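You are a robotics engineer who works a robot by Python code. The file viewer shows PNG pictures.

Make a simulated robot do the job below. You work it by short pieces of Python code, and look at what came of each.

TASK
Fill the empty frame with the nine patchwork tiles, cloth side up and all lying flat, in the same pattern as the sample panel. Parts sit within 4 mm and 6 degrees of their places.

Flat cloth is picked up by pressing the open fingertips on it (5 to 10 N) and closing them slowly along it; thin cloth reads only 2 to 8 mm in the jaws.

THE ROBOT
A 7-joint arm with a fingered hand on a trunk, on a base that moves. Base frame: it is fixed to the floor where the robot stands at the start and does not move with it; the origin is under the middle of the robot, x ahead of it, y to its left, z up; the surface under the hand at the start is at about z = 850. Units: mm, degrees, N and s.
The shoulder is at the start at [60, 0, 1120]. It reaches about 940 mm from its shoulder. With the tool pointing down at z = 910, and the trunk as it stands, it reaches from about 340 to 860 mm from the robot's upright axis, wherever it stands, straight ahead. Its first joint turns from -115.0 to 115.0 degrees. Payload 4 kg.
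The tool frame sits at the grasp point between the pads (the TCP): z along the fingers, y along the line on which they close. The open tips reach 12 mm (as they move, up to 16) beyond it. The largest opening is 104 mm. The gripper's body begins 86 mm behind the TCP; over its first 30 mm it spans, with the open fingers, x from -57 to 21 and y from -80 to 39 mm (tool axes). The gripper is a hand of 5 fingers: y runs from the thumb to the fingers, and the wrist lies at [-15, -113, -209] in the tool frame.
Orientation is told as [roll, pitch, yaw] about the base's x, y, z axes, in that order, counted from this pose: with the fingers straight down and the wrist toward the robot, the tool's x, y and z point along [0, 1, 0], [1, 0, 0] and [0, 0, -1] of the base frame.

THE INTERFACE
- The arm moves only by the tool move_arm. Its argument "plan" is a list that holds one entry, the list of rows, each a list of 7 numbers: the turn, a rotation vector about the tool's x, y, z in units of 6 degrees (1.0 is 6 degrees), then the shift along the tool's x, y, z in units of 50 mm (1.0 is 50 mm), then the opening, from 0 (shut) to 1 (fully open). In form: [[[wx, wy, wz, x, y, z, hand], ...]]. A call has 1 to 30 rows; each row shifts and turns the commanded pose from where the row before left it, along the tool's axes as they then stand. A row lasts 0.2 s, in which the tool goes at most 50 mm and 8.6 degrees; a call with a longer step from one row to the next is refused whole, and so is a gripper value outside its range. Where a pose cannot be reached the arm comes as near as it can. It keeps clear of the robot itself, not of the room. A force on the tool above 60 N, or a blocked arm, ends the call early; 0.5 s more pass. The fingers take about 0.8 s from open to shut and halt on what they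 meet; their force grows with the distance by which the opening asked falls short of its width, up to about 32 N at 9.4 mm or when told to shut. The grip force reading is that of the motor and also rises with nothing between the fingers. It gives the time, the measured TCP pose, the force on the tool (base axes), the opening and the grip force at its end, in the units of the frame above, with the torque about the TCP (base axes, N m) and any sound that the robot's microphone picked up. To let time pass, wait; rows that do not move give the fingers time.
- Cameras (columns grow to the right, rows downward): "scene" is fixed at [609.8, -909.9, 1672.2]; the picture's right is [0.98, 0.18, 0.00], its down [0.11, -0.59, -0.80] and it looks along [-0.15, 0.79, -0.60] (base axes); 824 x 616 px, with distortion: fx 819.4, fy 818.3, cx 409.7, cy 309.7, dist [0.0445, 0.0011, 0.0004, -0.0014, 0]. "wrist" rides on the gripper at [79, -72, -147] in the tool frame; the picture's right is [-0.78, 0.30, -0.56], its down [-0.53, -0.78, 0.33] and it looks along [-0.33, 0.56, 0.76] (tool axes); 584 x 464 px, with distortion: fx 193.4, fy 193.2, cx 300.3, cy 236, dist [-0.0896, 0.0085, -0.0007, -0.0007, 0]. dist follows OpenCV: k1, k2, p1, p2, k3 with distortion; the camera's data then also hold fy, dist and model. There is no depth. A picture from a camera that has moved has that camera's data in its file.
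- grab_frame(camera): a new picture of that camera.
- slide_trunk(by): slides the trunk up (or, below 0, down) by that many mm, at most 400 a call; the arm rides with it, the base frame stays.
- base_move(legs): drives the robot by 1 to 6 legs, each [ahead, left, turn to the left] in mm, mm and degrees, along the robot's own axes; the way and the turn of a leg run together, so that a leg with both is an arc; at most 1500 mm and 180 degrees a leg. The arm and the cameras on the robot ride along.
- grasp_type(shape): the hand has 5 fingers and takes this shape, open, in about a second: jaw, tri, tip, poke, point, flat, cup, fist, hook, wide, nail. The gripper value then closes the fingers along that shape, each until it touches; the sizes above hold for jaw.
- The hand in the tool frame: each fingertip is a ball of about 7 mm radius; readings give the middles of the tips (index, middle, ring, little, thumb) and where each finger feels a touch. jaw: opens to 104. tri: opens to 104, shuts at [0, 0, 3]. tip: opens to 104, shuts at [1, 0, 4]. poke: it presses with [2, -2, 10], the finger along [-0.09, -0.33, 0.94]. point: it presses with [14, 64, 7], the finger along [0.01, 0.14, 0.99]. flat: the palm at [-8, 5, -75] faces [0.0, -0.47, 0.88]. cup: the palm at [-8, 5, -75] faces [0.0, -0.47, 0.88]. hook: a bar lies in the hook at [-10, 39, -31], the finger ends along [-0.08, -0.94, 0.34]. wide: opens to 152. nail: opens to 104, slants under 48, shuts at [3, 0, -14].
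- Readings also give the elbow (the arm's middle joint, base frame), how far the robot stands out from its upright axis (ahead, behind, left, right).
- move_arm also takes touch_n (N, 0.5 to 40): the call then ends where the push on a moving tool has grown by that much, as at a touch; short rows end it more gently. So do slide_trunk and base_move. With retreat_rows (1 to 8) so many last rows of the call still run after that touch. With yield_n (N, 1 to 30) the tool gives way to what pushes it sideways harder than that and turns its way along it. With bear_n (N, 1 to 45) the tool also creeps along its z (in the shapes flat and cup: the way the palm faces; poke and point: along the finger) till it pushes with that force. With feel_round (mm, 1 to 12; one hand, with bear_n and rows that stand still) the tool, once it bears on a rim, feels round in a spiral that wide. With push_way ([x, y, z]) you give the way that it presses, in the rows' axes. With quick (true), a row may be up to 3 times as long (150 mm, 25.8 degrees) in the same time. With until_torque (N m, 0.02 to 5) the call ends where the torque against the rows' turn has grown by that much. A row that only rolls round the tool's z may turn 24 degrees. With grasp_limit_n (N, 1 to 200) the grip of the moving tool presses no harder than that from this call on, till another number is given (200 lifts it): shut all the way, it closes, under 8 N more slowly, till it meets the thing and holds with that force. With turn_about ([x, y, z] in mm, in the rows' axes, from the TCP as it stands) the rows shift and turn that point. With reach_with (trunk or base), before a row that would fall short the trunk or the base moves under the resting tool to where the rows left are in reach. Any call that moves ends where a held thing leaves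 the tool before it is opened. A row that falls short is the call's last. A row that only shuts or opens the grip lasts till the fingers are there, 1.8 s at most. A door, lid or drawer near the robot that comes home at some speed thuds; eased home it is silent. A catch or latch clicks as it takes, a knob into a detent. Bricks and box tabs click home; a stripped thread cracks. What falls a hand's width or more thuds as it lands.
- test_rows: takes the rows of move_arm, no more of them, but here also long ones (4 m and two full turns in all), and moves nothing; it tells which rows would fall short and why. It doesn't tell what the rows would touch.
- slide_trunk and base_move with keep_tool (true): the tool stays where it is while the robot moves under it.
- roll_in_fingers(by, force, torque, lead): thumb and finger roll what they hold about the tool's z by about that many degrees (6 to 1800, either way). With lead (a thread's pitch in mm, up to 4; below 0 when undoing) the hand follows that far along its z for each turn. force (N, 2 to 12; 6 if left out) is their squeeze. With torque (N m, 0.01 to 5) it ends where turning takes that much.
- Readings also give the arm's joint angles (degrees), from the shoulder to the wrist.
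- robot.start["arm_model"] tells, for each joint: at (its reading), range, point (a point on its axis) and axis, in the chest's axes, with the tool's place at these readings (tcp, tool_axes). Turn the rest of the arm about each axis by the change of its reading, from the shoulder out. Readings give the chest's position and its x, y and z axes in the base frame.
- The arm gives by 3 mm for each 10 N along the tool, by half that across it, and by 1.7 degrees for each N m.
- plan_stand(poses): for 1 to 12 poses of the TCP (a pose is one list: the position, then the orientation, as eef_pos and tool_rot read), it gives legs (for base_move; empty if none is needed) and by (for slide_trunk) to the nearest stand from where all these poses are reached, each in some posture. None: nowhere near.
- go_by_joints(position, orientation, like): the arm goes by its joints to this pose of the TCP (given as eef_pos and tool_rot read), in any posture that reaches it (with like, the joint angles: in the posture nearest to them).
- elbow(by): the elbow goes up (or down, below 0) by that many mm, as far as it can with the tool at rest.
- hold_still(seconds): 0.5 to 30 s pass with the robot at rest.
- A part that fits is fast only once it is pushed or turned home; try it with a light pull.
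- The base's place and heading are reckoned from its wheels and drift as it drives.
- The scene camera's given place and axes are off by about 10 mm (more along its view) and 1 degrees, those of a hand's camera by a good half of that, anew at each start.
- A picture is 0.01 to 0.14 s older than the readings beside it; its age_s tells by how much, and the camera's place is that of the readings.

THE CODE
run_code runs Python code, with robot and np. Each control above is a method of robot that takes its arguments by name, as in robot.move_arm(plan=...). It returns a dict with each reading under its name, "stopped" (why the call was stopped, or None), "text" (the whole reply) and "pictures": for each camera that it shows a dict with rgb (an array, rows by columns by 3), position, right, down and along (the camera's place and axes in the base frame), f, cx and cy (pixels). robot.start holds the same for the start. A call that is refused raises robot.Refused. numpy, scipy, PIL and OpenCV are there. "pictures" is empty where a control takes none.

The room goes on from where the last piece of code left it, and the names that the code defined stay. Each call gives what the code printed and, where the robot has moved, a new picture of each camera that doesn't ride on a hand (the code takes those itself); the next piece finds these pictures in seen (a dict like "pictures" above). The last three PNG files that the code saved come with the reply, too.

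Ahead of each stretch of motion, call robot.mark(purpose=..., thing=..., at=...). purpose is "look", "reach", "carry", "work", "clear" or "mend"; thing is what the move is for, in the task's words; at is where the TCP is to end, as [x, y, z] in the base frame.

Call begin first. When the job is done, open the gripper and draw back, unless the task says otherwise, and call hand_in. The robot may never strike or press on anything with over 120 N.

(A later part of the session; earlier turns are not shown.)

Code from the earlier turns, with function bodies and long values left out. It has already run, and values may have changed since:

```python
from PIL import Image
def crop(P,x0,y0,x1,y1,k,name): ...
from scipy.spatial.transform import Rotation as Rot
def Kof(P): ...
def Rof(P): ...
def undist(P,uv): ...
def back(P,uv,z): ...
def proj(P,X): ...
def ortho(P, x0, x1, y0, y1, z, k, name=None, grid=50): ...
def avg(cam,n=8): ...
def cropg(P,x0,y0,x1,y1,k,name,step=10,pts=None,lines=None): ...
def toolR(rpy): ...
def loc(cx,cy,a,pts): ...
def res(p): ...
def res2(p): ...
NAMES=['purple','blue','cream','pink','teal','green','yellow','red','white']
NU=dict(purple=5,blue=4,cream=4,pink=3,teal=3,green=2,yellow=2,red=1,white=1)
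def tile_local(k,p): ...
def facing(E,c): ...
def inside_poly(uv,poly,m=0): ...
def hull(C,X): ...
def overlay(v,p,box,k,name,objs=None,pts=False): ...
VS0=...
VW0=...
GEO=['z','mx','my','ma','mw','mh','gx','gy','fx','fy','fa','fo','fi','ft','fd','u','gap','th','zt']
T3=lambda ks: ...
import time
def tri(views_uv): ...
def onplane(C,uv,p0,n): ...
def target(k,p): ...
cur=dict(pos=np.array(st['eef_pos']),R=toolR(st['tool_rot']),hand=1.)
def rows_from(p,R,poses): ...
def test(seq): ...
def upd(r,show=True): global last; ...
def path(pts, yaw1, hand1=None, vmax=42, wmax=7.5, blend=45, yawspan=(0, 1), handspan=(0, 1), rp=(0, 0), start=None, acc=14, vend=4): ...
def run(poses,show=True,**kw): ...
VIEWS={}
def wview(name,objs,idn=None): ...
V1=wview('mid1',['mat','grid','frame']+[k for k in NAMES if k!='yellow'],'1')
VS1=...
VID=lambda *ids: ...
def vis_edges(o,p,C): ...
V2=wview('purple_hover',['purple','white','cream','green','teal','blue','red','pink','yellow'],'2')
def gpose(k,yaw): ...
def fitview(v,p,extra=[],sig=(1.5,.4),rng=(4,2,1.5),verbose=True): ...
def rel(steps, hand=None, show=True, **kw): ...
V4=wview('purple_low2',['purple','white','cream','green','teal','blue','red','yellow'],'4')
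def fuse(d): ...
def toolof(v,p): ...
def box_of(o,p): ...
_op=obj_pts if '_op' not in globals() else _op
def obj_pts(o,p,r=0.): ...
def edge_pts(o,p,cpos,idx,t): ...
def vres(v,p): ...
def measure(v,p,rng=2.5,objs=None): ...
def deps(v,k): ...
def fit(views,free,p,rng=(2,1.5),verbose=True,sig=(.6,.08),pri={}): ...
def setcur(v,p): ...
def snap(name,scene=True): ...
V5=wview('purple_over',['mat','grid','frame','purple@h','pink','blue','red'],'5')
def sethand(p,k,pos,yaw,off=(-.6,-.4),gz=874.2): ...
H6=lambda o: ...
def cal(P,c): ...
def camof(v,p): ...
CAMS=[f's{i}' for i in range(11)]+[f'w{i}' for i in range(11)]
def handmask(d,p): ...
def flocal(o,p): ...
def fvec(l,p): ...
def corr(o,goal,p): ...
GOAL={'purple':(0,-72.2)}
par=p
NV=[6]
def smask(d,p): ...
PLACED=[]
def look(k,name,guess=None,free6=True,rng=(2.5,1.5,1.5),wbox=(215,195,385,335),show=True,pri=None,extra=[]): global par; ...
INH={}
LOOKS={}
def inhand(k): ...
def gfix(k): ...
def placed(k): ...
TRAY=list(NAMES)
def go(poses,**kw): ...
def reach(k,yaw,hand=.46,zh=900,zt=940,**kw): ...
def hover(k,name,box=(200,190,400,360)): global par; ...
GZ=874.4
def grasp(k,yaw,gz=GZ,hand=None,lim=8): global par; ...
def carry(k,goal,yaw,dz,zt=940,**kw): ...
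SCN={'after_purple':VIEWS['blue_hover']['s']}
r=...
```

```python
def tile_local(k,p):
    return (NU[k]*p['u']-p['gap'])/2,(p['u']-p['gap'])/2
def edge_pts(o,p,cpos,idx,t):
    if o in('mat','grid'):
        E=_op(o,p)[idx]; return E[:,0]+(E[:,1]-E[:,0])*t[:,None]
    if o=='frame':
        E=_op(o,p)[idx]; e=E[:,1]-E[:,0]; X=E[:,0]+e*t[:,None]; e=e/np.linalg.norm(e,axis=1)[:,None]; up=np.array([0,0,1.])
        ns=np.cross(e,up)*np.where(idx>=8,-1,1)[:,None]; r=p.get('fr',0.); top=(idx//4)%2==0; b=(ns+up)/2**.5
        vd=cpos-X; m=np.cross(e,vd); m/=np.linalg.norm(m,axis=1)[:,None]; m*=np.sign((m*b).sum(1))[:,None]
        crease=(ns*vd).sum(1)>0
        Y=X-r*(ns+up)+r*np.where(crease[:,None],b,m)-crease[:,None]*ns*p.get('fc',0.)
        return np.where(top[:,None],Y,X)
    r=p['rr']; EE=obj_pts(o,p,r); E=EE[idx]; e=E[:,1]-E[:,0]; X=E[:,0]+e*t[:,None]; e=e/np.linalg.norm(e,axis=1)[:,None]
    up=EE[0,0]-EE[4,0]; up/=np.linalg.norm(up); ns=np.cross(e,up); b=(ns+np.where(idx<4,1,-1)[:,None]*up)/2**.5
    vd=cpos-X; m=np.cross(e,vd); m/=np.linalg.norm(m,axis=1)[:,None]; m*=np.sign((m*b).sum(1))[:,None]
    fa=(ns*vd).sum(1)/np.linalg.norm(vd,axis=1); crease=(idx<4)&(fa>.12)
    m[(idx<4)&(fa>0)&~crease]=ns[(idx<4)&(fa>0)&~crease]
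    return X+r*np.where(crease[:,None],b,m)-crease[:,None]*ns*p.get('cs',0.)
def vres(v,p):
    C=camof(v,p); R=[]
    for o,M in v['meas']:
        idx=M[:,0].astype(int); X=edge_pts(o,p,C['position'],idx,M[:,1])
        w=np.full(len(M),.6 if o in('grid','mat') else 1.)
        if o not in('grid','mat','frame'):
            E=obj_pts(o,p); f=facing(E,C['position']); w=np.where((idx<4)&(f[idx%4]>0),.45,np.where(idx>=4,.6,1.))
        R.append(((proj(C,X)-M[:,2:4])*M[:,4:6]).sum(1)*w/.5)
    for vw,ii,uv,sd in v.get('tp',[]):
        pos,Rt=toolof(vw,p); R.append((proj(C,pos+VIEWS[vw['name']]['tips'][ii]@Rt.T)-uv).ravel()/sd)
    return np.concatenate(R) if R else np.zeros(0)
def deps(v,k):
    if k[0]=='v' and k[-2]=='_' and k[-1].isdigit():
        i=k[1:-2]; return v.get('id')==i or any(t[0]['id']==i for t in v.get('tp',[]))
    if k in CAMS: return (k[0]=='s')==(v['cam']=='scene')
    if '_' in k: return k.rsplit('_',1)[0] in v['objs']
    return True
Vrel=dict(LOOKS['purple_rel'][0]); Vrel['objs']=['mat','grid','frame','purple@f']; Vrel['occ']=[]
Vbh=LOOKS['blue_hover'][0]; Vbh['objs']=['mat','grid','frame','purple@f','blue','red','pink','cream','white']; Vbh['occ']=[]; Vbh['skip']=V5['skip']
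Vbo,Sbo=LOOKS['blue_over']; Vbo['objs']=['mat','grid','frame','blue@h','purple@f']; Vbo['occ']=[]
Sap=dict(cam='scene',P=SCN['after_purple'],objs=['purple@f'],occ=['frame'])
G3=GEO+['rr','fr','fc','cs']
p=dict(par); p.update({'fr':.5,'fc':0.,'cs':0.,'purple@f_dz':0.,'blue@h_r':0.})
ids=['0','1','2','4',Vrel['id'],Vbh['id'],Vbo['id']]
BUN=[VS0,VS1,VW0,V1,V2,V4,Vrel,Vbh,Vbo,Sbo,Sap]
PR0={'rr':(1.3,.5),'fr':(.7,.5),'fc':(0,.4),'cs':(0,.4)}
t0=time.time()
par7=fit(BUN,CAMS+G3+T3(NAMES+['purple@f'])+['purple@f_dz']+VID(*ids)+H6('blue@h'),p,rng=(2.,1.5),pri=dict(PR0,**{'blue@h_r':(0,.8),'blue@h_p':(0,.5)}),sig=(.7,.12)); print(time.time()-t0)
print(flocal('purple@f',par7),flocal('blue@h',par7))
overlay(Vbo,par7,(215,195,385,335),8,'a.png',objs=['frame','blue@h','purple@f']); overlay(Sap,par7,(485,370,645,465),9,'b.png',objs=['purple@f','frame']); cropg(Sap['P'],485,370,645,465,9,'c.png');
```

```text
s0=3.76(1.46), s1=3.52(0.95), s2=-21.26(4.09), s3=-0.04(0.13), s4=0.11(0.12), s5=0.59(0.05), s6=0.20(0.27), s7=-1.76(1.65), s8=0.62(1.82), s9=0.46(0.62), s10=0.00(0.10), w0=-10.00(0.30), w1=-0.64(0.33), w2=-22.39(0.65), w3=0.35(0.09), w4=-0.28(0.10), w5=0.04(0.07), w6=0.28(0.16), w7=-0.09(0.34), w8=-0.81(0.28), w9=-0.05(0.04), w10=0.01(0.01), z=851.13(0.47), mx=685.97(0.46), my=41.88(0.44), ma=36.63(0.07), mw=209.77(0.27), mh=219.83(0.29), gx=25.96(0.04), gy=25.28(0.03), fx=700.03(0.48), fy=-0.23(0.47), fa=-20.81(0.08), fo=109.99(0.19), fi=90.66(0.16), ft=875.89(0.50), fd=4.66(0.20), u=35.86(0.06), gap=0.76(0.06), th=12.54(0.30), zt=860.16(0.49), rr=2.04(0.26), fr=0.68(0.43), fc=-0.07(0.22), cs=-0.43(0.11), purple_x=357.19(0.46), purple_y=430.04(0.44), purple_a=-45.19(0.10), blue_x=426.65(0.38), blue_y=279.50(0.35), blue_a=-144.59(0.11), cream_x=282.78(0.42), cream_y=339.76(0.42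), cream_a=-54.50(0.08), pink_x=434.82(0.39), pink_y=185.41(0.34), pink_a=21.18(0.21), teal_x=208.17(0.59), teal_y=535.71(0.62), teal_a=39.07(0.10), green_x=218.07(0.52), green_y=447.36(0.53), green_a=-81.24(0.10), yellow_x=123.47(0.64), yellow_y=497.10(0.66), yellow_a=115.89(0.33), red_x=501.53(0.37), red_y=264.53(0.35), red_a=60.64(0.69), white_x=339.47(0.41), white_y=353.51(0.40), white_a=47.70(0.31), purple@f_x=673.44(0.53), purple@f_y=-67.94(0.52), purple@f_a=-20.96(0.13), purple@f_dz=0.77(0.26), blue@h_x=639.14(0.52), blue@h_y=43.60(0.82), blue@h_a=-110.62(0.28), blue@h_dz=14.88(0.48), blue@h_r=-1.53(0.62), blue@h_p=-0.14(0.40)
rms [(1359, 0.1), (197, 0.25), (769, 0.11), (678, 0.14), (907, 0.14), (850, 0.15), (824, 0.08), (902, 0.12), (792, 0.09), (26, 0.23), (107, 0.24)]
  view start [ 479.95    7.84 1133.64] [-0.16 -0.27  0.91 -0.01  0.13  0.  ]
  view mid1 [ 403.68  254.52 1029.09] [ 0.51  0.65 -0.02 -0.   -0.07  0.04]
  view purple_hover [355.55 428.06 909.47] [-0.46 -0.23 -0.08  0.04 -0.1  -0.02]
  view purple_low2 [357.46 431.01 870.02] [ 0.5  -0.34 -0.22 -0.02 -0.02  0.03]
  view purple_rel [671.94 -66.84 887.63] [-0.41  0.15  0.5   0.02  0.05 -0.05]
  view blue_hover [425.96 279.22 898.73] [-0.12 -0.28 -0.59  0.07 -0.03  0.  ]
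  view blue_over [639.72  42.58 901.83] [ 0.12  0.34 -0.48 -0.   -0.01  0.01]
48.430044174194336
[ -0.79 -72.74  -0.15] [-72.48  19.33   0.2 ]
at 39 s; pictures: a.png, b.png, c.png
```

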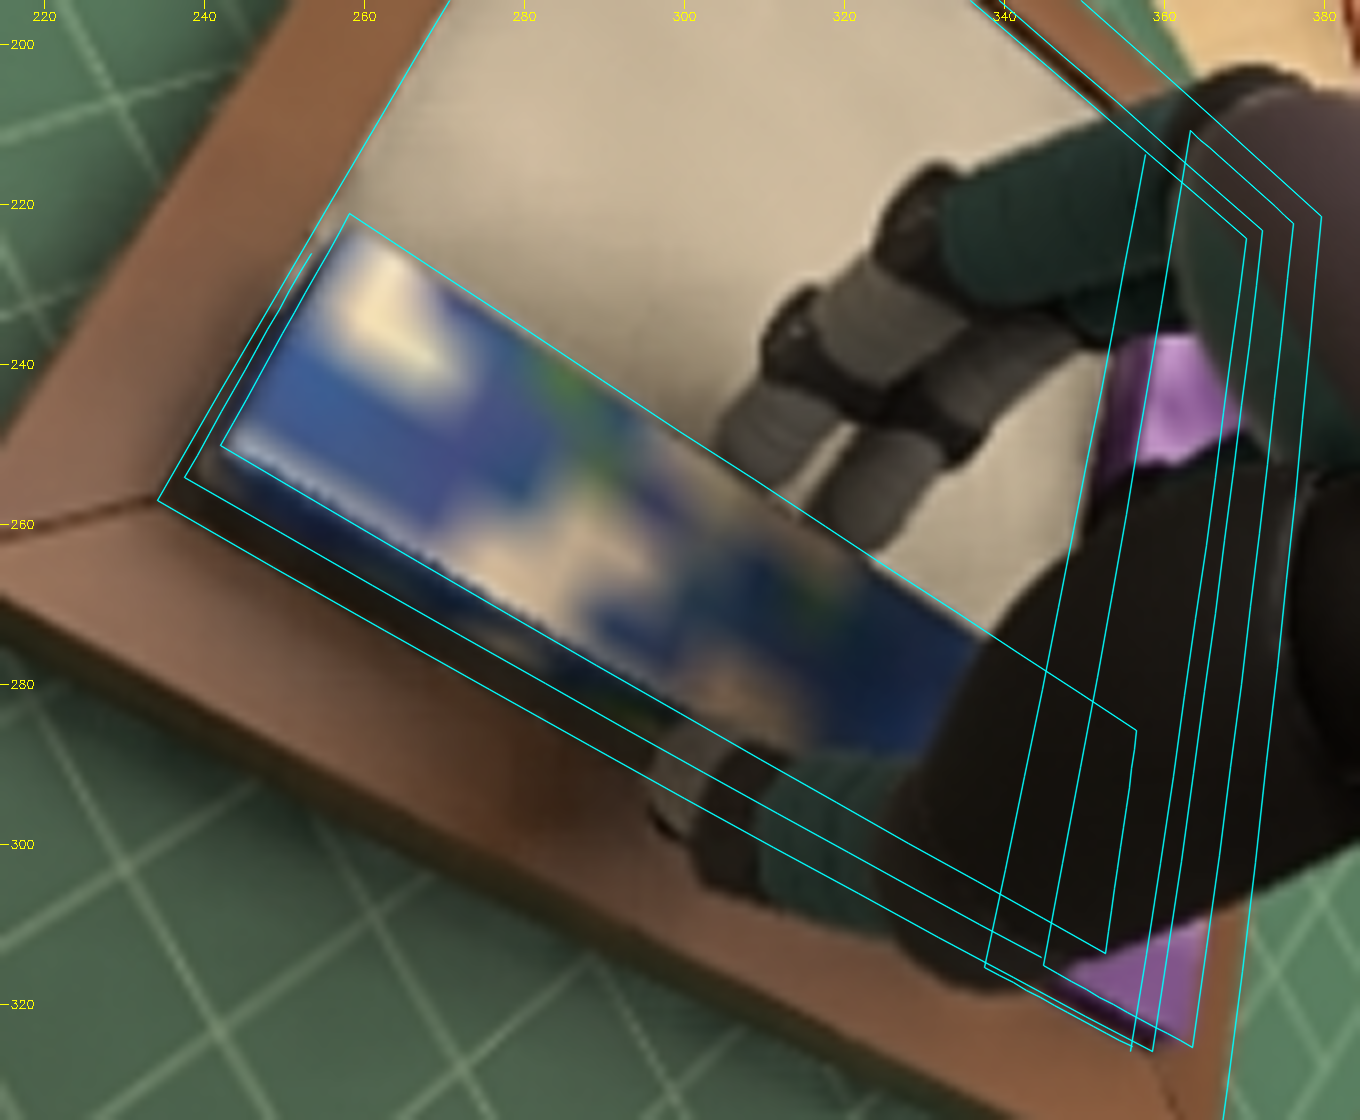

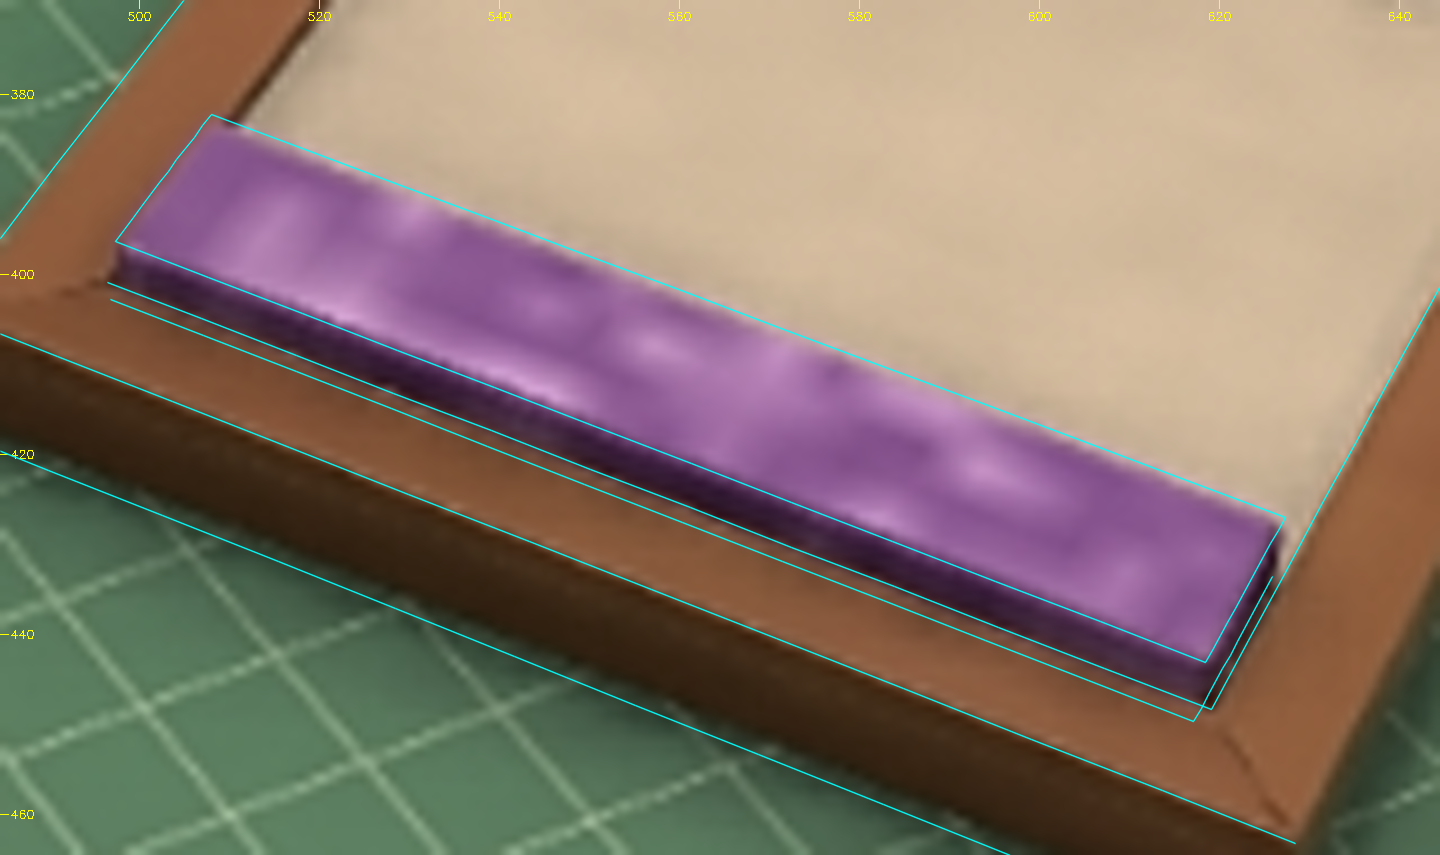

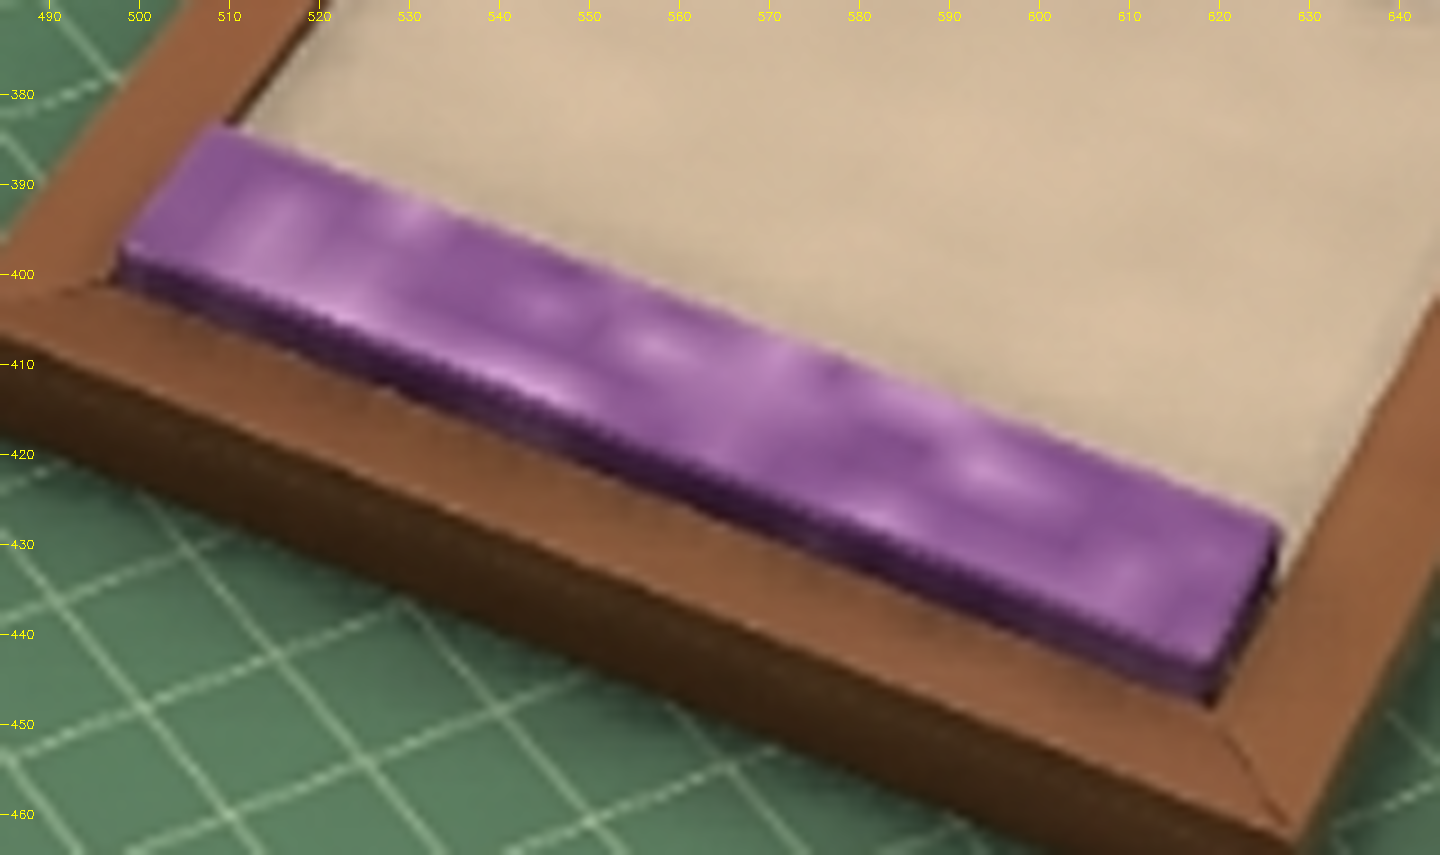

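```python
par=par7
dd=par['fd']-4.0
for k in list(par):
    if k.endswith('_dz'): par[k]-=dd
par['fd']=4.0; par['fdv']=4.66; par['purple@f_dz']=0.
_op0=_op if '_op0' not in globals() else _op0
def _op(o,p):
    if o=='frame': p=dict(p); p['fd']=p.get('fdv',p['fd'])
    return _op0(o,p)
v=LOOKS['blue_grip'][0]; par=fit([v],VID(v['id']),par,rng=(2,1.5),sig=(1.,.2)); pos,R=toolof(v,par); cen,B,hs=box_of('blue',par); print('from tray',(cen-pos)@R)
v2=dict(v); v2['objs']=['blue@h']; v2['occ']=[]; p=dict(par); p.update({'blue@h_x':par['blue_x'],'blue@h_y':par['blue_y'],'blue@h_a':par['blue_a'],'blue@h_dz':par['zt']-(par['ft']-par['fd']),'blue@h_r':0,'blue@h_p':0})
p['ft_']=0; ft=p['ft']; p['blue@h_dz']+=20; p['ft']-=20
p=fit([v2],T3(['blue@h']),p,rng=(2,1.5)); cen,B,hs=box_of('blue@h',p); print('seen in grip',(cen-pos)@R,np.degrees(Rot.from_matrix(R.T@B@toolR([0,0,90])).as_rotvec()))
pos,R=toolof(Vbo,par); cen,B,hs=box_of('blue@h',par); print('over frame',(cen-pos)@R,np.degrees(Rot.from_matrix(R.T@B@toolR([0,0,90])).as_rotvec()))
a=VIEWS['blue_grip']['w']['rgb'];b=VIEWS['blue_over']['w']['rgb']
Image.fromarray(np.vstack([cropg(a,225,210,350,305,8,None),cropg(b,225,210,350,305,8,None)])).save('a.png')
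```

```text
rms [(581, 0.1)]
  view blue_grip [427.53 277.36 875.24] [ 0.17 -1.67  0.12 -0.02 -0.18  0.  ]
from tray [ 0.53 -2.26  8.81]
blue@h_x=427.54(16.32), blue@h_y=278.67(11.56), blue@h_a=-144.71(0.27)
rms [(57, 0.42)]
seen in grip [ 0.77 -1.07  8.81] [ 0.02  0.1  -0.19]
over frame [ 0.82 -0.88  9.44] [ 1.42  0.27 -0.18]
at 39 s; pictures: a.png
```

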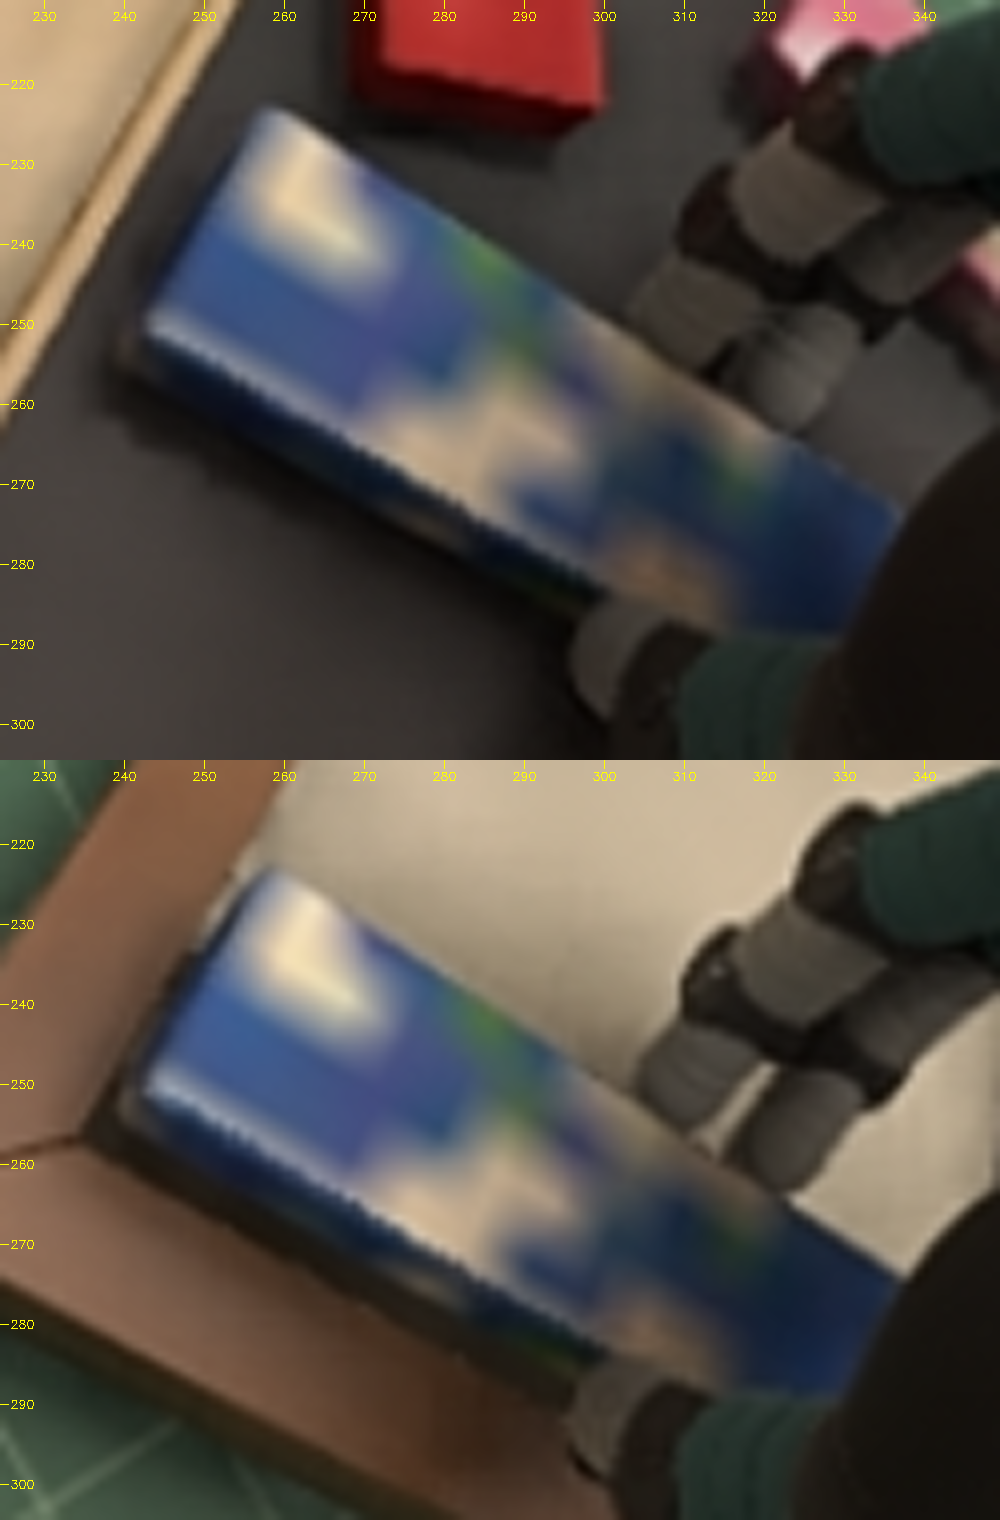

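```python
GOAL['blue']=(-72.1,17.85)
setcur(Vbo,par); c,R,h=box_of('blue@h',par); INH['blue']=((c-cur['pos'])@cur['R'],cur['R'].T@R)
def lower(k,dz_to,touch=3.,goal=None,gain=1.):
    o=k+'@h'; e=corr(o,goal or GOAL[k],par)*gain; D=par[o+'_dz']-dz_to; prev=cur['pos'].copy()
    n=max(2,int(np.ceil(D/2.))); steps=[(e[0]*.55,e[1]*.55,0,e[2]*.55),(e[0]*.45,e[1]*.45,-min(.6,D*.2),e[2]*.45)]
    D2=D-min(.6,D*.2); steps+=[(0,0,-D2/n,0)]*n
    r=rel(steps,hand=0.,touch_n=touch); print(r['moment']); return prev,e,D
prev,e,D=lower('blue',5.8)
look('blue','blue_over2',inhand('blue')); corr('blue@h',GOAL['blue'],par); print('moved',cur['pos']-prev,'asked',e,D)
```

```text
blue@h local [-72.48  19.33   0.2 ] error to fix [ 0.38 -1.48 -0.2 ]
t 40.9 pos [638.5, 41.2, 891.8] rot [-0.4, 0.1, -20.8] F [0.7, -0.8, -1.3] gap 31.8 grip 8.0 stop None
  tips [[9.1, 22.5, 3.9], [-8.7, 22.9, 3.8], [-25.5, -3.6, -66.1], [-36.5, -4.9, -71.0], [-0.2, -24.0, 2.3]] joints [-13.4, 44.9, -7.0, 95.4, -60.6, 15.1, 86.5]
   {'touch': [[8.9, 16.4, 6.1], [-9.0, 17.2, 4.2], None, None, [0.1, -17.8, 5.2]], "joints allow a turn about the tool's z of": [140.0, -180.0]}
  rows 7 err [-1.05  0.14 -1.6 ] [ 0.01 -0.01  0.19]
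[0.01, 0.02, -0.03]
blue@h_x=637.43(0.38), blue@h_y=41.45(0.97), blue@h_a=-110.12(0.32), blue@h_dz=5.81(0.49), blue@h_r=-1.97(0.72), blue@h_p=0.18(0.50)
rms [(755, 0.08), (18, 0.13)]
  view blue_over2 [638.63  40.99 892.75] [ 0.05 -0.34  0.27  0.02 -0.02  0.  ]
in hand [ 0.06 -1.27  8.78] [ 1.88  0.56 -0.68]
blue@h local [-73.32  16.72   0.7 ] error to fix [ 1.22  1.13 -0.7 ]
moved [-1.08 -1.59 -9.08] asked [-0.17 -1.52 -0.2 ] 8.426073594052983
at 41 s; pictures: scene, a.png, b.png
```

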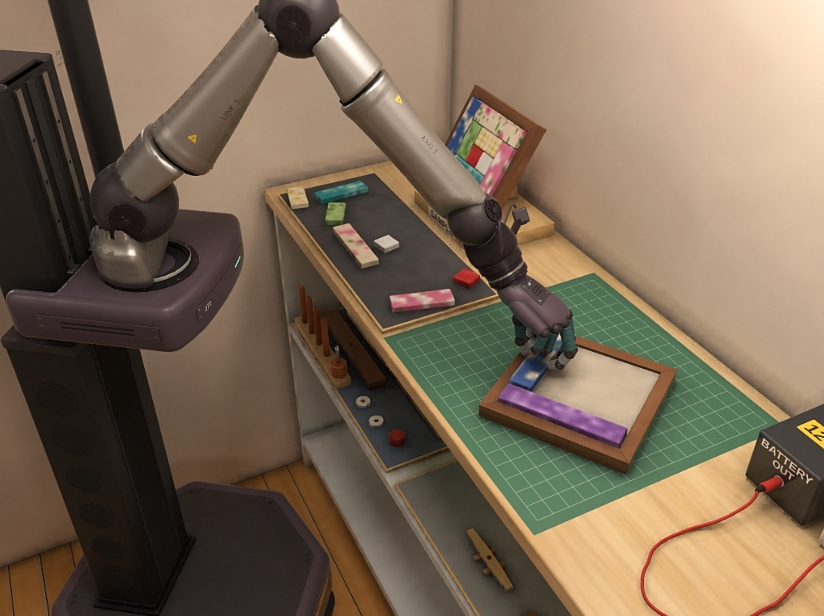

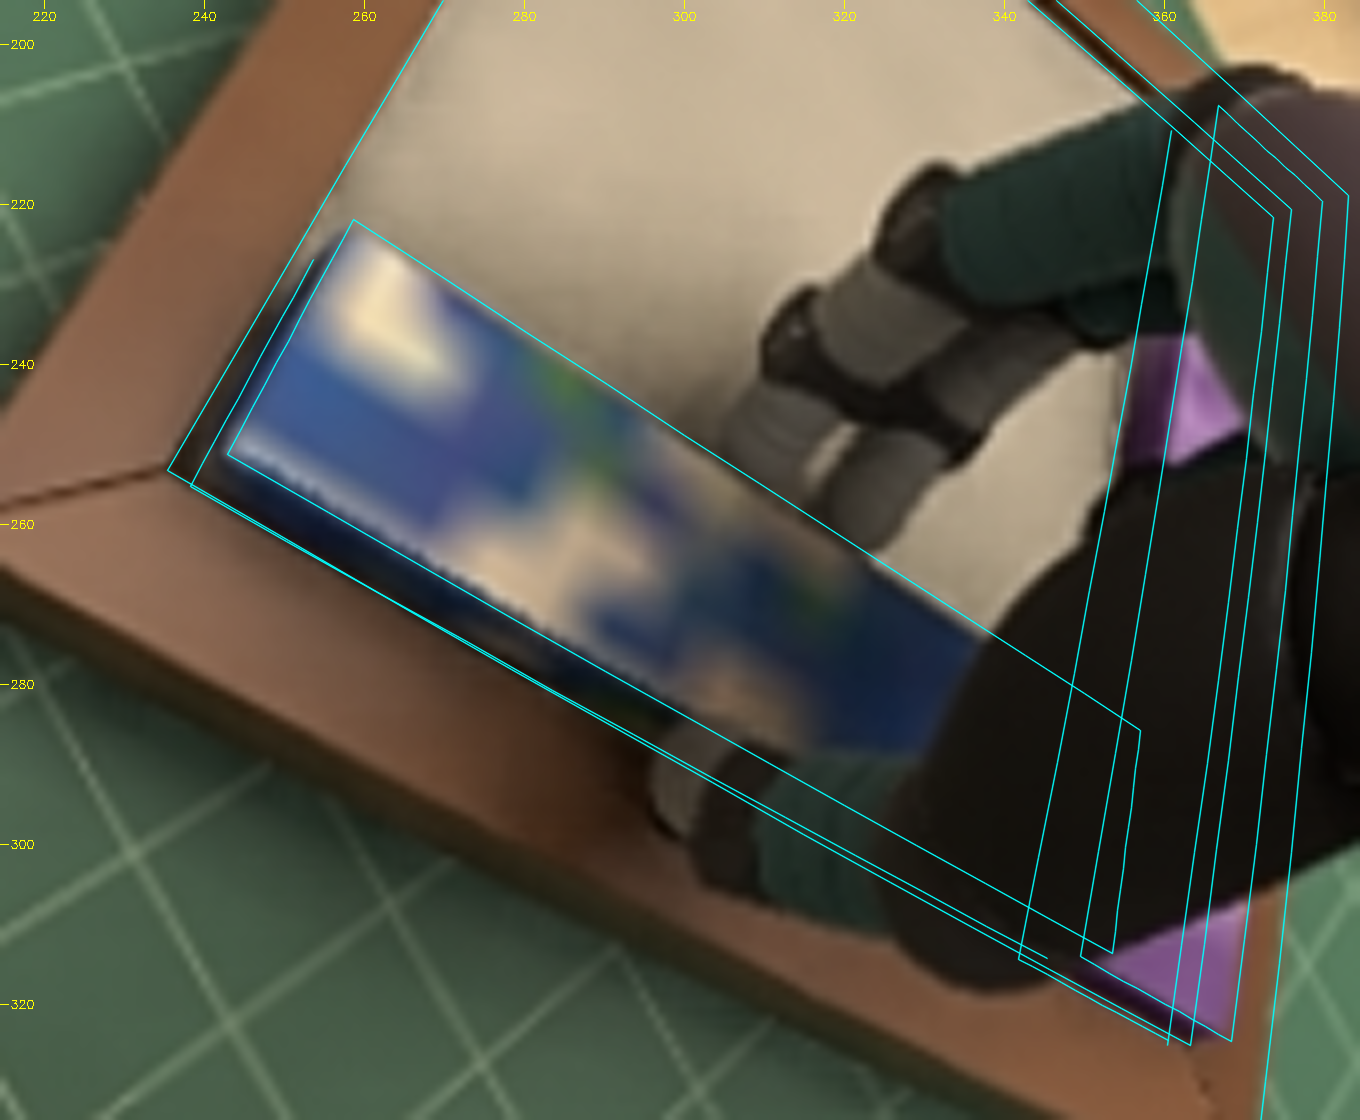

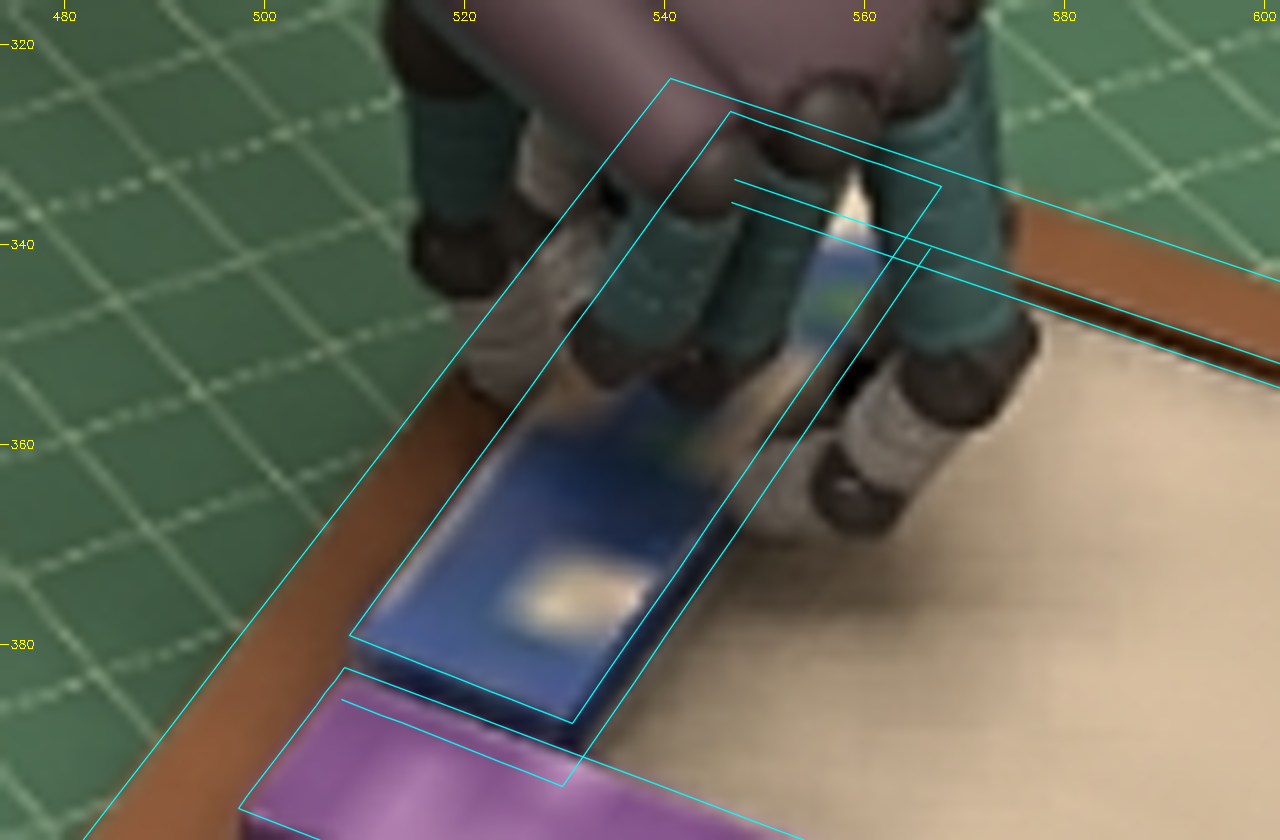

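```python
HB=toolR([0,0,90]).T    # tile axes in the tool frame for a grip across the width
ENDS=set()
def hb(k): return (toolR([0,0,0]).T if k in ENDS else HB)
def viewp(v,p):
    if 'hold' not in v: return p
    k,vw=v['hold']; q=dict(p); pos,R=toolof(vw,p); o=k+'@h'; h=np.array([p[f'h{k}{i}'] for i in range(6)])
    if v.get('ontray'): h[2]-=p.get(f'h{k}6',0.)
    c=pos+R@h[:3]; e=Rot.from_matrix(R@Rot.from_rotvec(np.radians(h[3:])).as_matrix()@hb(k)).as_euler('xyz',degrees=True)
    q[o+'_x'],q[o+'_y']=c[:2]; q[o+'_dz']=c[2]-p['th']/2-(p['ft']-p['fd']); q[o+'_r'],q[o+'_p'],q[o+'_a']=e
    if v.get('ontray'): q['ft']-=40; q[o+'_dz']+=40
    return q
_vres,_measure=vres,measure
def vres(v,p):
    q=viewp(v,p); r=_vres(v,q)
    return r
def measure(v,p,rng=2.5,objs=None): return _measure(v,viewp(v,p),rng,objs)
def deps(v,k):
    if k[0]=='v' and k[-2]=='_' and k[-1].isdigit():
        i=k[1:-2]; return v.get('id')==i or any(t[0]['id']==i for t in v.get('tp',[])) or ('hold' in v and v['hold'][1]['id']==i)
    if k in CAMS: return (k[0]=='s')==(v['cam']=='scene')
    if k[0]=='h' and k[-1].isdigit(): return 'hold' in v
    if '_' in k: return k.rsplit('_',1)[0] in v['objs']
    return True
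HV={}; HP={}
def starthold(k):
    global par
    v=LOOKS[k+'_grip'][0]; pos,R=toolof(v,par); cen,B,hs=box_of(k,par); l=(cen-pos)@R
    best=min((Rot.from_matrix(R.T@B@Rot.from_euler('z',a,degrees=True).as_matrix()@hb(k).T).as_rotvec() for a in (0,90,180,270)),key=np.linalg.norm)
    w=np.degrees(best); HP[k]={f'h{k}0':(l[0],.4),f'h{k}1':(-.8,.5),f'h{k}2':(l[2]+.3,.4),f'h{k}3':(w[0],1.),f'h{k}4':(w[1],.4),f'h{k}5':(w[2]*.5,.6),f'h{k}6':(.3,.3)}
    for q,(m,s) in HP[k].items(): par[q]=float(m)
    g=dict(v); g['objs']=[k+'@h']; g['occ']=[]; g['hold']=(k,v); g['ontray']=True; g['tp']=[]; HV[k]=[g]; print('in hand from tray',l,w)
    INH[k]=(np.array([par[f'h{k}{i}'] for i in range(3)]),None)
def addhold(k,v,s,rng=(2.,1.5),extra=[],show=True,box=(215,195,385,335)):
    global par
    v['hold']=(k,v); s['hold']=(k,v); HV[k]+=[v,s]
    par=fit(HV[k],VID(v['id'])+list(HP[k])+extra,par,rng=rng,sig=(1.,.2),pri=HP[k])
    q=viewp(v,par); o=k+'@h'
    for t in H6(o): par[t]=q[t]
    setcur(v,par); INH[k]=(np.array([par[f'h{k}{i}'] for i in range(3)]),None); print('dz',round(par[o+'_dz'],2),'local',flocal(o,par),'tilt',round(par[o+'_r'],2),round(par[o+'_p'],2))
    if show:
        pl=[x+'@f' for x in PLACED]; overlay(v,par,box,8,'a.png',objs=['frame',o]+pl); c,R,h=box_of(o,par); u=proj(camof(s,par),c)[0].astype(int); w=max(50,int(h[0]*.9))
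        overlay(s,par,(u[0]-w,u[1]-42,u[0]+w,u[1]+42),int(650/w),'b.png',objs=[o,'frame']+pl)
def look(k,name,extra=[],rng=(2.5,1.5),**kw):
    global par
    d=snap(name); d['elbow']=np.array(last['elbow']); NV[0]+=1; i=str(NV[0]); o=k+'@h'; pl=[q+'@f' for q in PLACED]
    v=wview(name,['mat','grid','frame',o],i); v['skip']=list(V5['skip']); v['occ']=pl; v['hold']=(k,v)
    s=dict(cam='scene',P=d['s'],objs=[o],occ=pl,mask=smask(d,par)); LOOKS[name]=(v,s)
    v0=dict(v); v0['objs']=['mat','grid','frame']; v0['occ']=pl+[o]
    par=fit([v0],VID(i),par,rng=(3,1.5),sig=(1.,.2),verbose=False)
    addhold(k,v,s,rng,extra,**kw); return v,s
starthold('blue')
Vbo['objs']=['mat','grid','frame','blue@h']; Vbo['occ']=['purple@f']
addhold('blue',Vbo,Sbo,show=False); addhold('blue',*LOOKS['blue_over2'],show=False)
```

```text
in hand from tray [ 0.53 -2.26  8.81] [ 0.02  0.1  -0.31]
hblue0=0.46(0.34), hblue1=-0.89(0.15), hblue2=9.16(0.26), hblue3=2.34(0.53), hblue4=0.22(0.28), hblue5=-0.38(0.19), hblue6=0.34(0.20)
rms [(58, 0.25), (777, 0.09), (27, 0.21)]
  view blue_over [639.75  42.61 901.85] [ 0.15  0.37 -0.47 -0.01 -0.    0.01]
dz 14.53 local [-72.47  19.01   0.4 ] tilt -2.46 -0.19
hblue0=0.39(0.32), hblue1=-0.97(0.12), hblue2=9.08(0.24), hblue3=2.72(0.46), hblue4=0.28(0.25), hblue5=-0.44(0.17), hblue6=0.42(0.19)
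rms [(58, 0.24), (779, 0.09), (27, 0.19), (752, 0.08), (19, 0.16)]
  view blue_over2 [638.61  40.98 892.74] [ 0.03 -0.35  0.26  0.02 -0.03  0.  ]
dz 5.5 local [-73.03  17.03   0.46] tilt -2.8 -0.1
at 41 s; pictures: none, as the robot has not moved
```

```python
def setdown(k,goal=None,touch=3.,over=2.,gain=1.):
    o=k+'@h'; e=corr(o,goal or GOAL[k],par)*gain; D=par[o+'_dz']+over; prev=cur['pos'].copy()
    n=int(np.ceil(D/.8)); steps=[(e[0]*.6,e[1]*.6,0,e[2]*.6),(e[0]*.4,e[1]*.4,-.1,e[2]*.4)]+[(0,0,-D/n,0)]*n
    r=rel(steps,hand=0.,touch_n=touch); print(r['moment']); return prev,e,D
prev,e,D=setdown('blue',goal=(-72.0,17.7))
look('blue','blue_down'); print('moved',cur['pos']-prev,'asked',e,D)
```

```text
blue@h local [-73.03  17.03   0.46] error to fix [ 1.03  0.67 -0.46]
t 43.8 pos [640.2, 42.5, 888.1] rot [-0.4, 0.2, -21.3] F [0.8, -0.2, 1.2] gap 31.8 grip 7.7 stop stopped in row 12: the force on the tool changed by as much as was asked; the commanded pose now lies on the row's line, as far along as the tool got
  tips [[9.1, 22.5, 3.9], [-8.7, 22.9, 3.8], [-25.5, -3.6, -66.1], [-36.5, -4.9, -71.0], [-0.2, -24.0, 2.3]] joints [-13.9, 45.8, -7.5, 94.8, -60.4, 15.1, 87.1]
   {'touch': [[8.9, 18.2, 3.5], [-8.5, 16.6, 4.9], None, None, [0.0, -18.1, 5.5]], "joints allow a turn about the tool's z of": [140.0, -180.0], 'stopped in row 12': "the force on the tool changed by as much as was asked; the commanded pose now lies on the row's line, as far along as the tool got"}
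  rows 12 err [0.39 1.26 2.96] [ 0.03  0.11 -0.05]
[0.01, 0.02, 0.01]
hblue0=0.35(0.31), hblue1=-0.90(0.12), hblue2=9.21(0.22), hblue3=2.88(0.41), hblue4=0.36(0.24), hblue5=-0.28(0.16), hblue6=0.21(0.18)
rms [(58, 0.23), (783, 0.09), (27, 0.16), (743, 0.08), (19, 0.12), (732, 0.09), (15, 0.16)]
  view blue_down [640.43  41.61 887.7 ] [-0.02 -0.36  0.64  0.01 -0.03 -0.  ]
dz 0.34 local [-71.5   18.21  -0.21] tilt -3.04 -0.1
moved [ 1.82  0.63 -5.05] asked [ 1.2   0.26 -0.46] 7.504883238911248
at 44 s; pictures: scene, a.png, b.png
```

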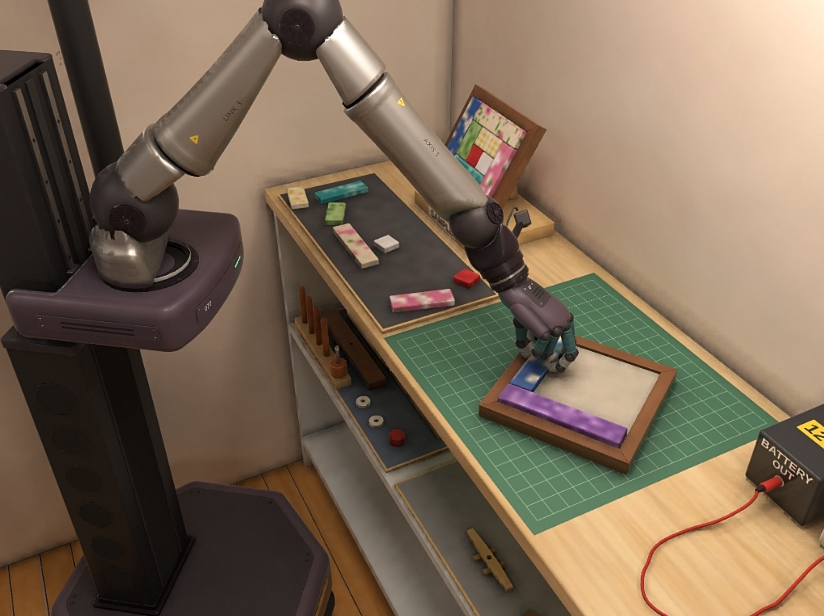

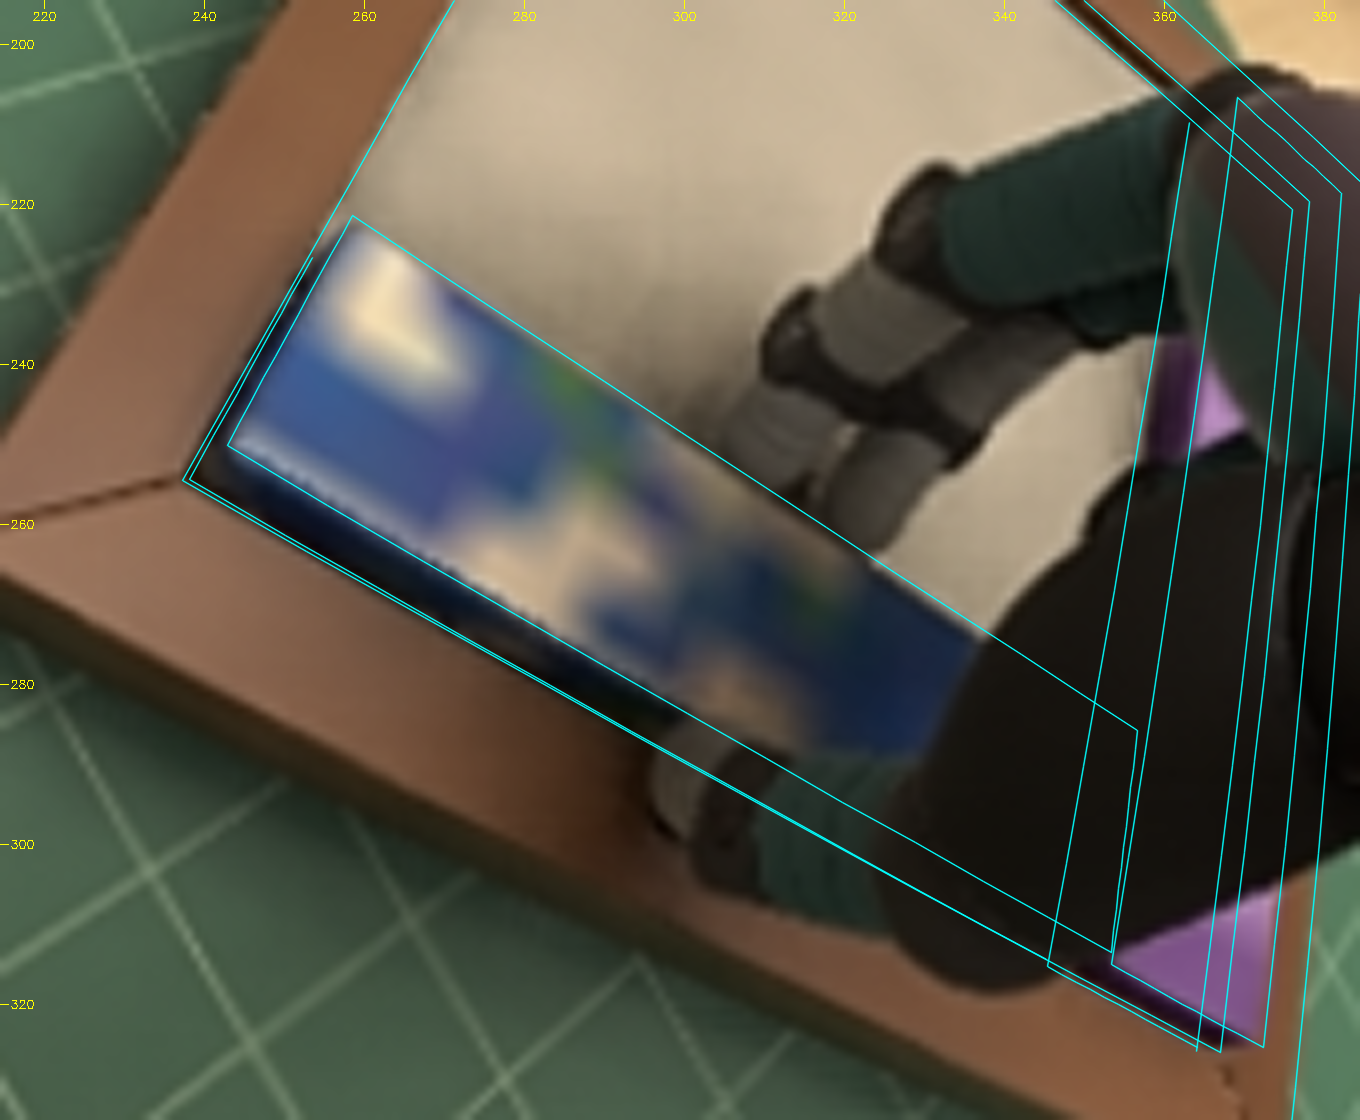

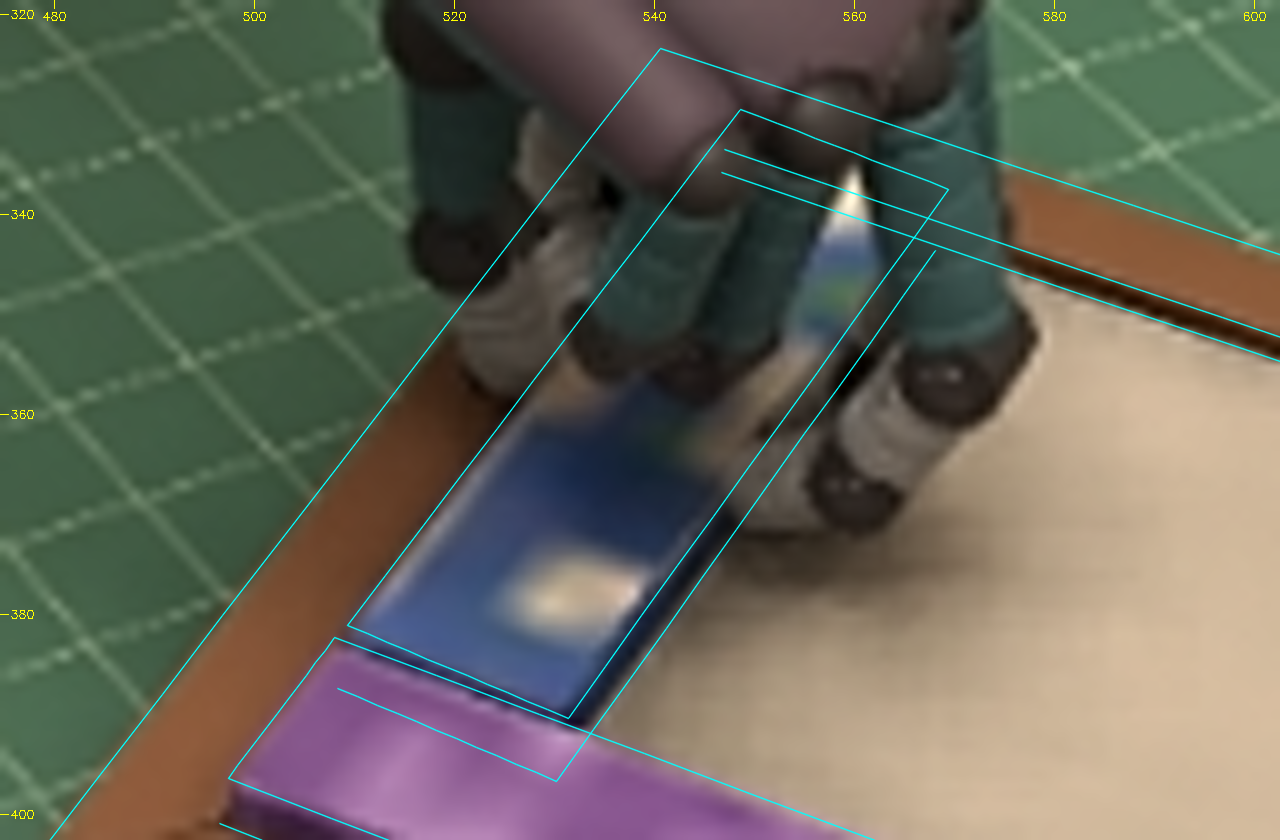

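```python
def release(k,slide=(0,0),opens=(.33,.37,.43)):
    e=fvec(slide,par); steps=[]
    robot.mark(purpose='clear',thing=k+' patchwork tile',at=[float(cur['pos'][0]),float(cur['pos'][1]),935.])
    if np.hypot(*slide)>0: steps+=[(e[0],e[1],0,0,0.),(0,0,0,0,0.)]
    steps+=[(0,0,0,0,opens[0]),(0,0,0,0,opens[1]),(0,0,.8,0,opens[2])]
    r=rel(steps); d=snap(k+'_rel'); d['elbow']=np.array(last['elbow']); placed(k)
    o=k+'@f'; par[o+'_x']+=e[0]; par[o+'_y']+=e[1]; NV[0]+=1
    v=wview(k+'_rel',['mat','grid','frame',o],str(NV[0])); v['skip']=list(V5['skip']); v['occ']=[q+'@f' for q in PLACED if q!=k]
    LOOKS[k+'_rel']=(v,None); return v
def settle(k,sname,ks=None,show=True):
    # pose of placed tiles from the wrist picture at release and the scene picture once the arm has left
    global par
    ks=ks or [k]; pl=[q+'@f' for q in PLACED]; v=LOOKS[k+'_rel'][0]; d=VIEWS[sname]; d.setdefault('elbow',np.array(last['elbow']))
    s=dict(cam='scene',P=d['s'],objs=[q+'@f' for q in ks],occ=[q for q in pl if q[:-2] not in ks]+['frame'],mask=smask(d,par))
    par=fit([v,s],VID(v['id'])+T3([q+'@f' for q in ks]),par,rng=(2,1.5),sig=(1.,.2))
    for q in PLACED: print(q,flocal(q+'@f',par))
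    if show: overlay(s,par,(485,320,675,465),7,'b.png',objs=pl); cropg(s['P'],485,320,675,465,7,'c.png')
    return s
v=release('blue',slide=(-.6,-.1))
r=reach('pink',par['pink_a']-90)
if r: hover('pink','pink_hover',(100,120,420,400)); settle('blue','pink_hover')
```

```text
t 45.8 pos [639.0, 42.1, 889.6] rot [-0.4, 0.2, -21.3] F [0.6, 0.4, 0.3] gap 45.3 grip 0.1 stop None
  tips [[8.3, 28.9, 4.0], [-7.8, 29.4, 4.7], [-25.2, -8.0, -56.6], [-35.7, -9.0, -61.5], [0.4, -30.2, 3.3]] joints [-14.1, 45.6, -7.7, 95.0, -60.5, 15.1, 87.3]
   {"joints allow a turn about the tool's z of": [140.0, -180.0]}
  rows 5 err [-0.84  0.37  1.1 ] [ 0.07  0.01 -0.  ]
t 48.8 pos [436.2, 186.0, 900.6] rot [-0.1, 0.0, -69.1] F [0.5, 0.8, -0.8] gap 47.0 grip 0.1 stop None
  tips [[9.2, 30.8, 3.5], [-7.8, 31.1, 4.1], [-25.0, -6.8, -55.4], [-35.7, -8.0, -61.9], [0.4, -30.2, 3.3]] joints [-45.7, 39.5, -5.2, 104.4, -37.9, 57.0, 137.3]
   {"joints allow a turn about the tool's z of": [120.0, -60.0]}
  rows 12 err [0.77 0.51 0.6 ] [-0.04  0.09 -0.28]
  elbow [218.5, 157.0, 1393.1]

rms [(657, 0.08)]
  view pink_hover [436.69 184.98 901.24] [ 0.61 -0.54  0.13  0.06 -0.03 -0.02]
[ -0.08  -0.07 -69.09]
blue@f_x=638.93(0.19), blue@f_y=41.84(0.39), blue@f_a=-111.35(0.16)
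rms [(734, 0.09), (41, 0.14)]
  view blue_rel [639.53  41.68 888.39] [ 0.6  -0.22 -0.34 -0.03 -0.03  0.01]
purple [ -0.79 -72.74  -0.15]
blue [-72.05  17.62  -0.54]
at 49 s; pictures: scene, a.png, b.png, c.png
```

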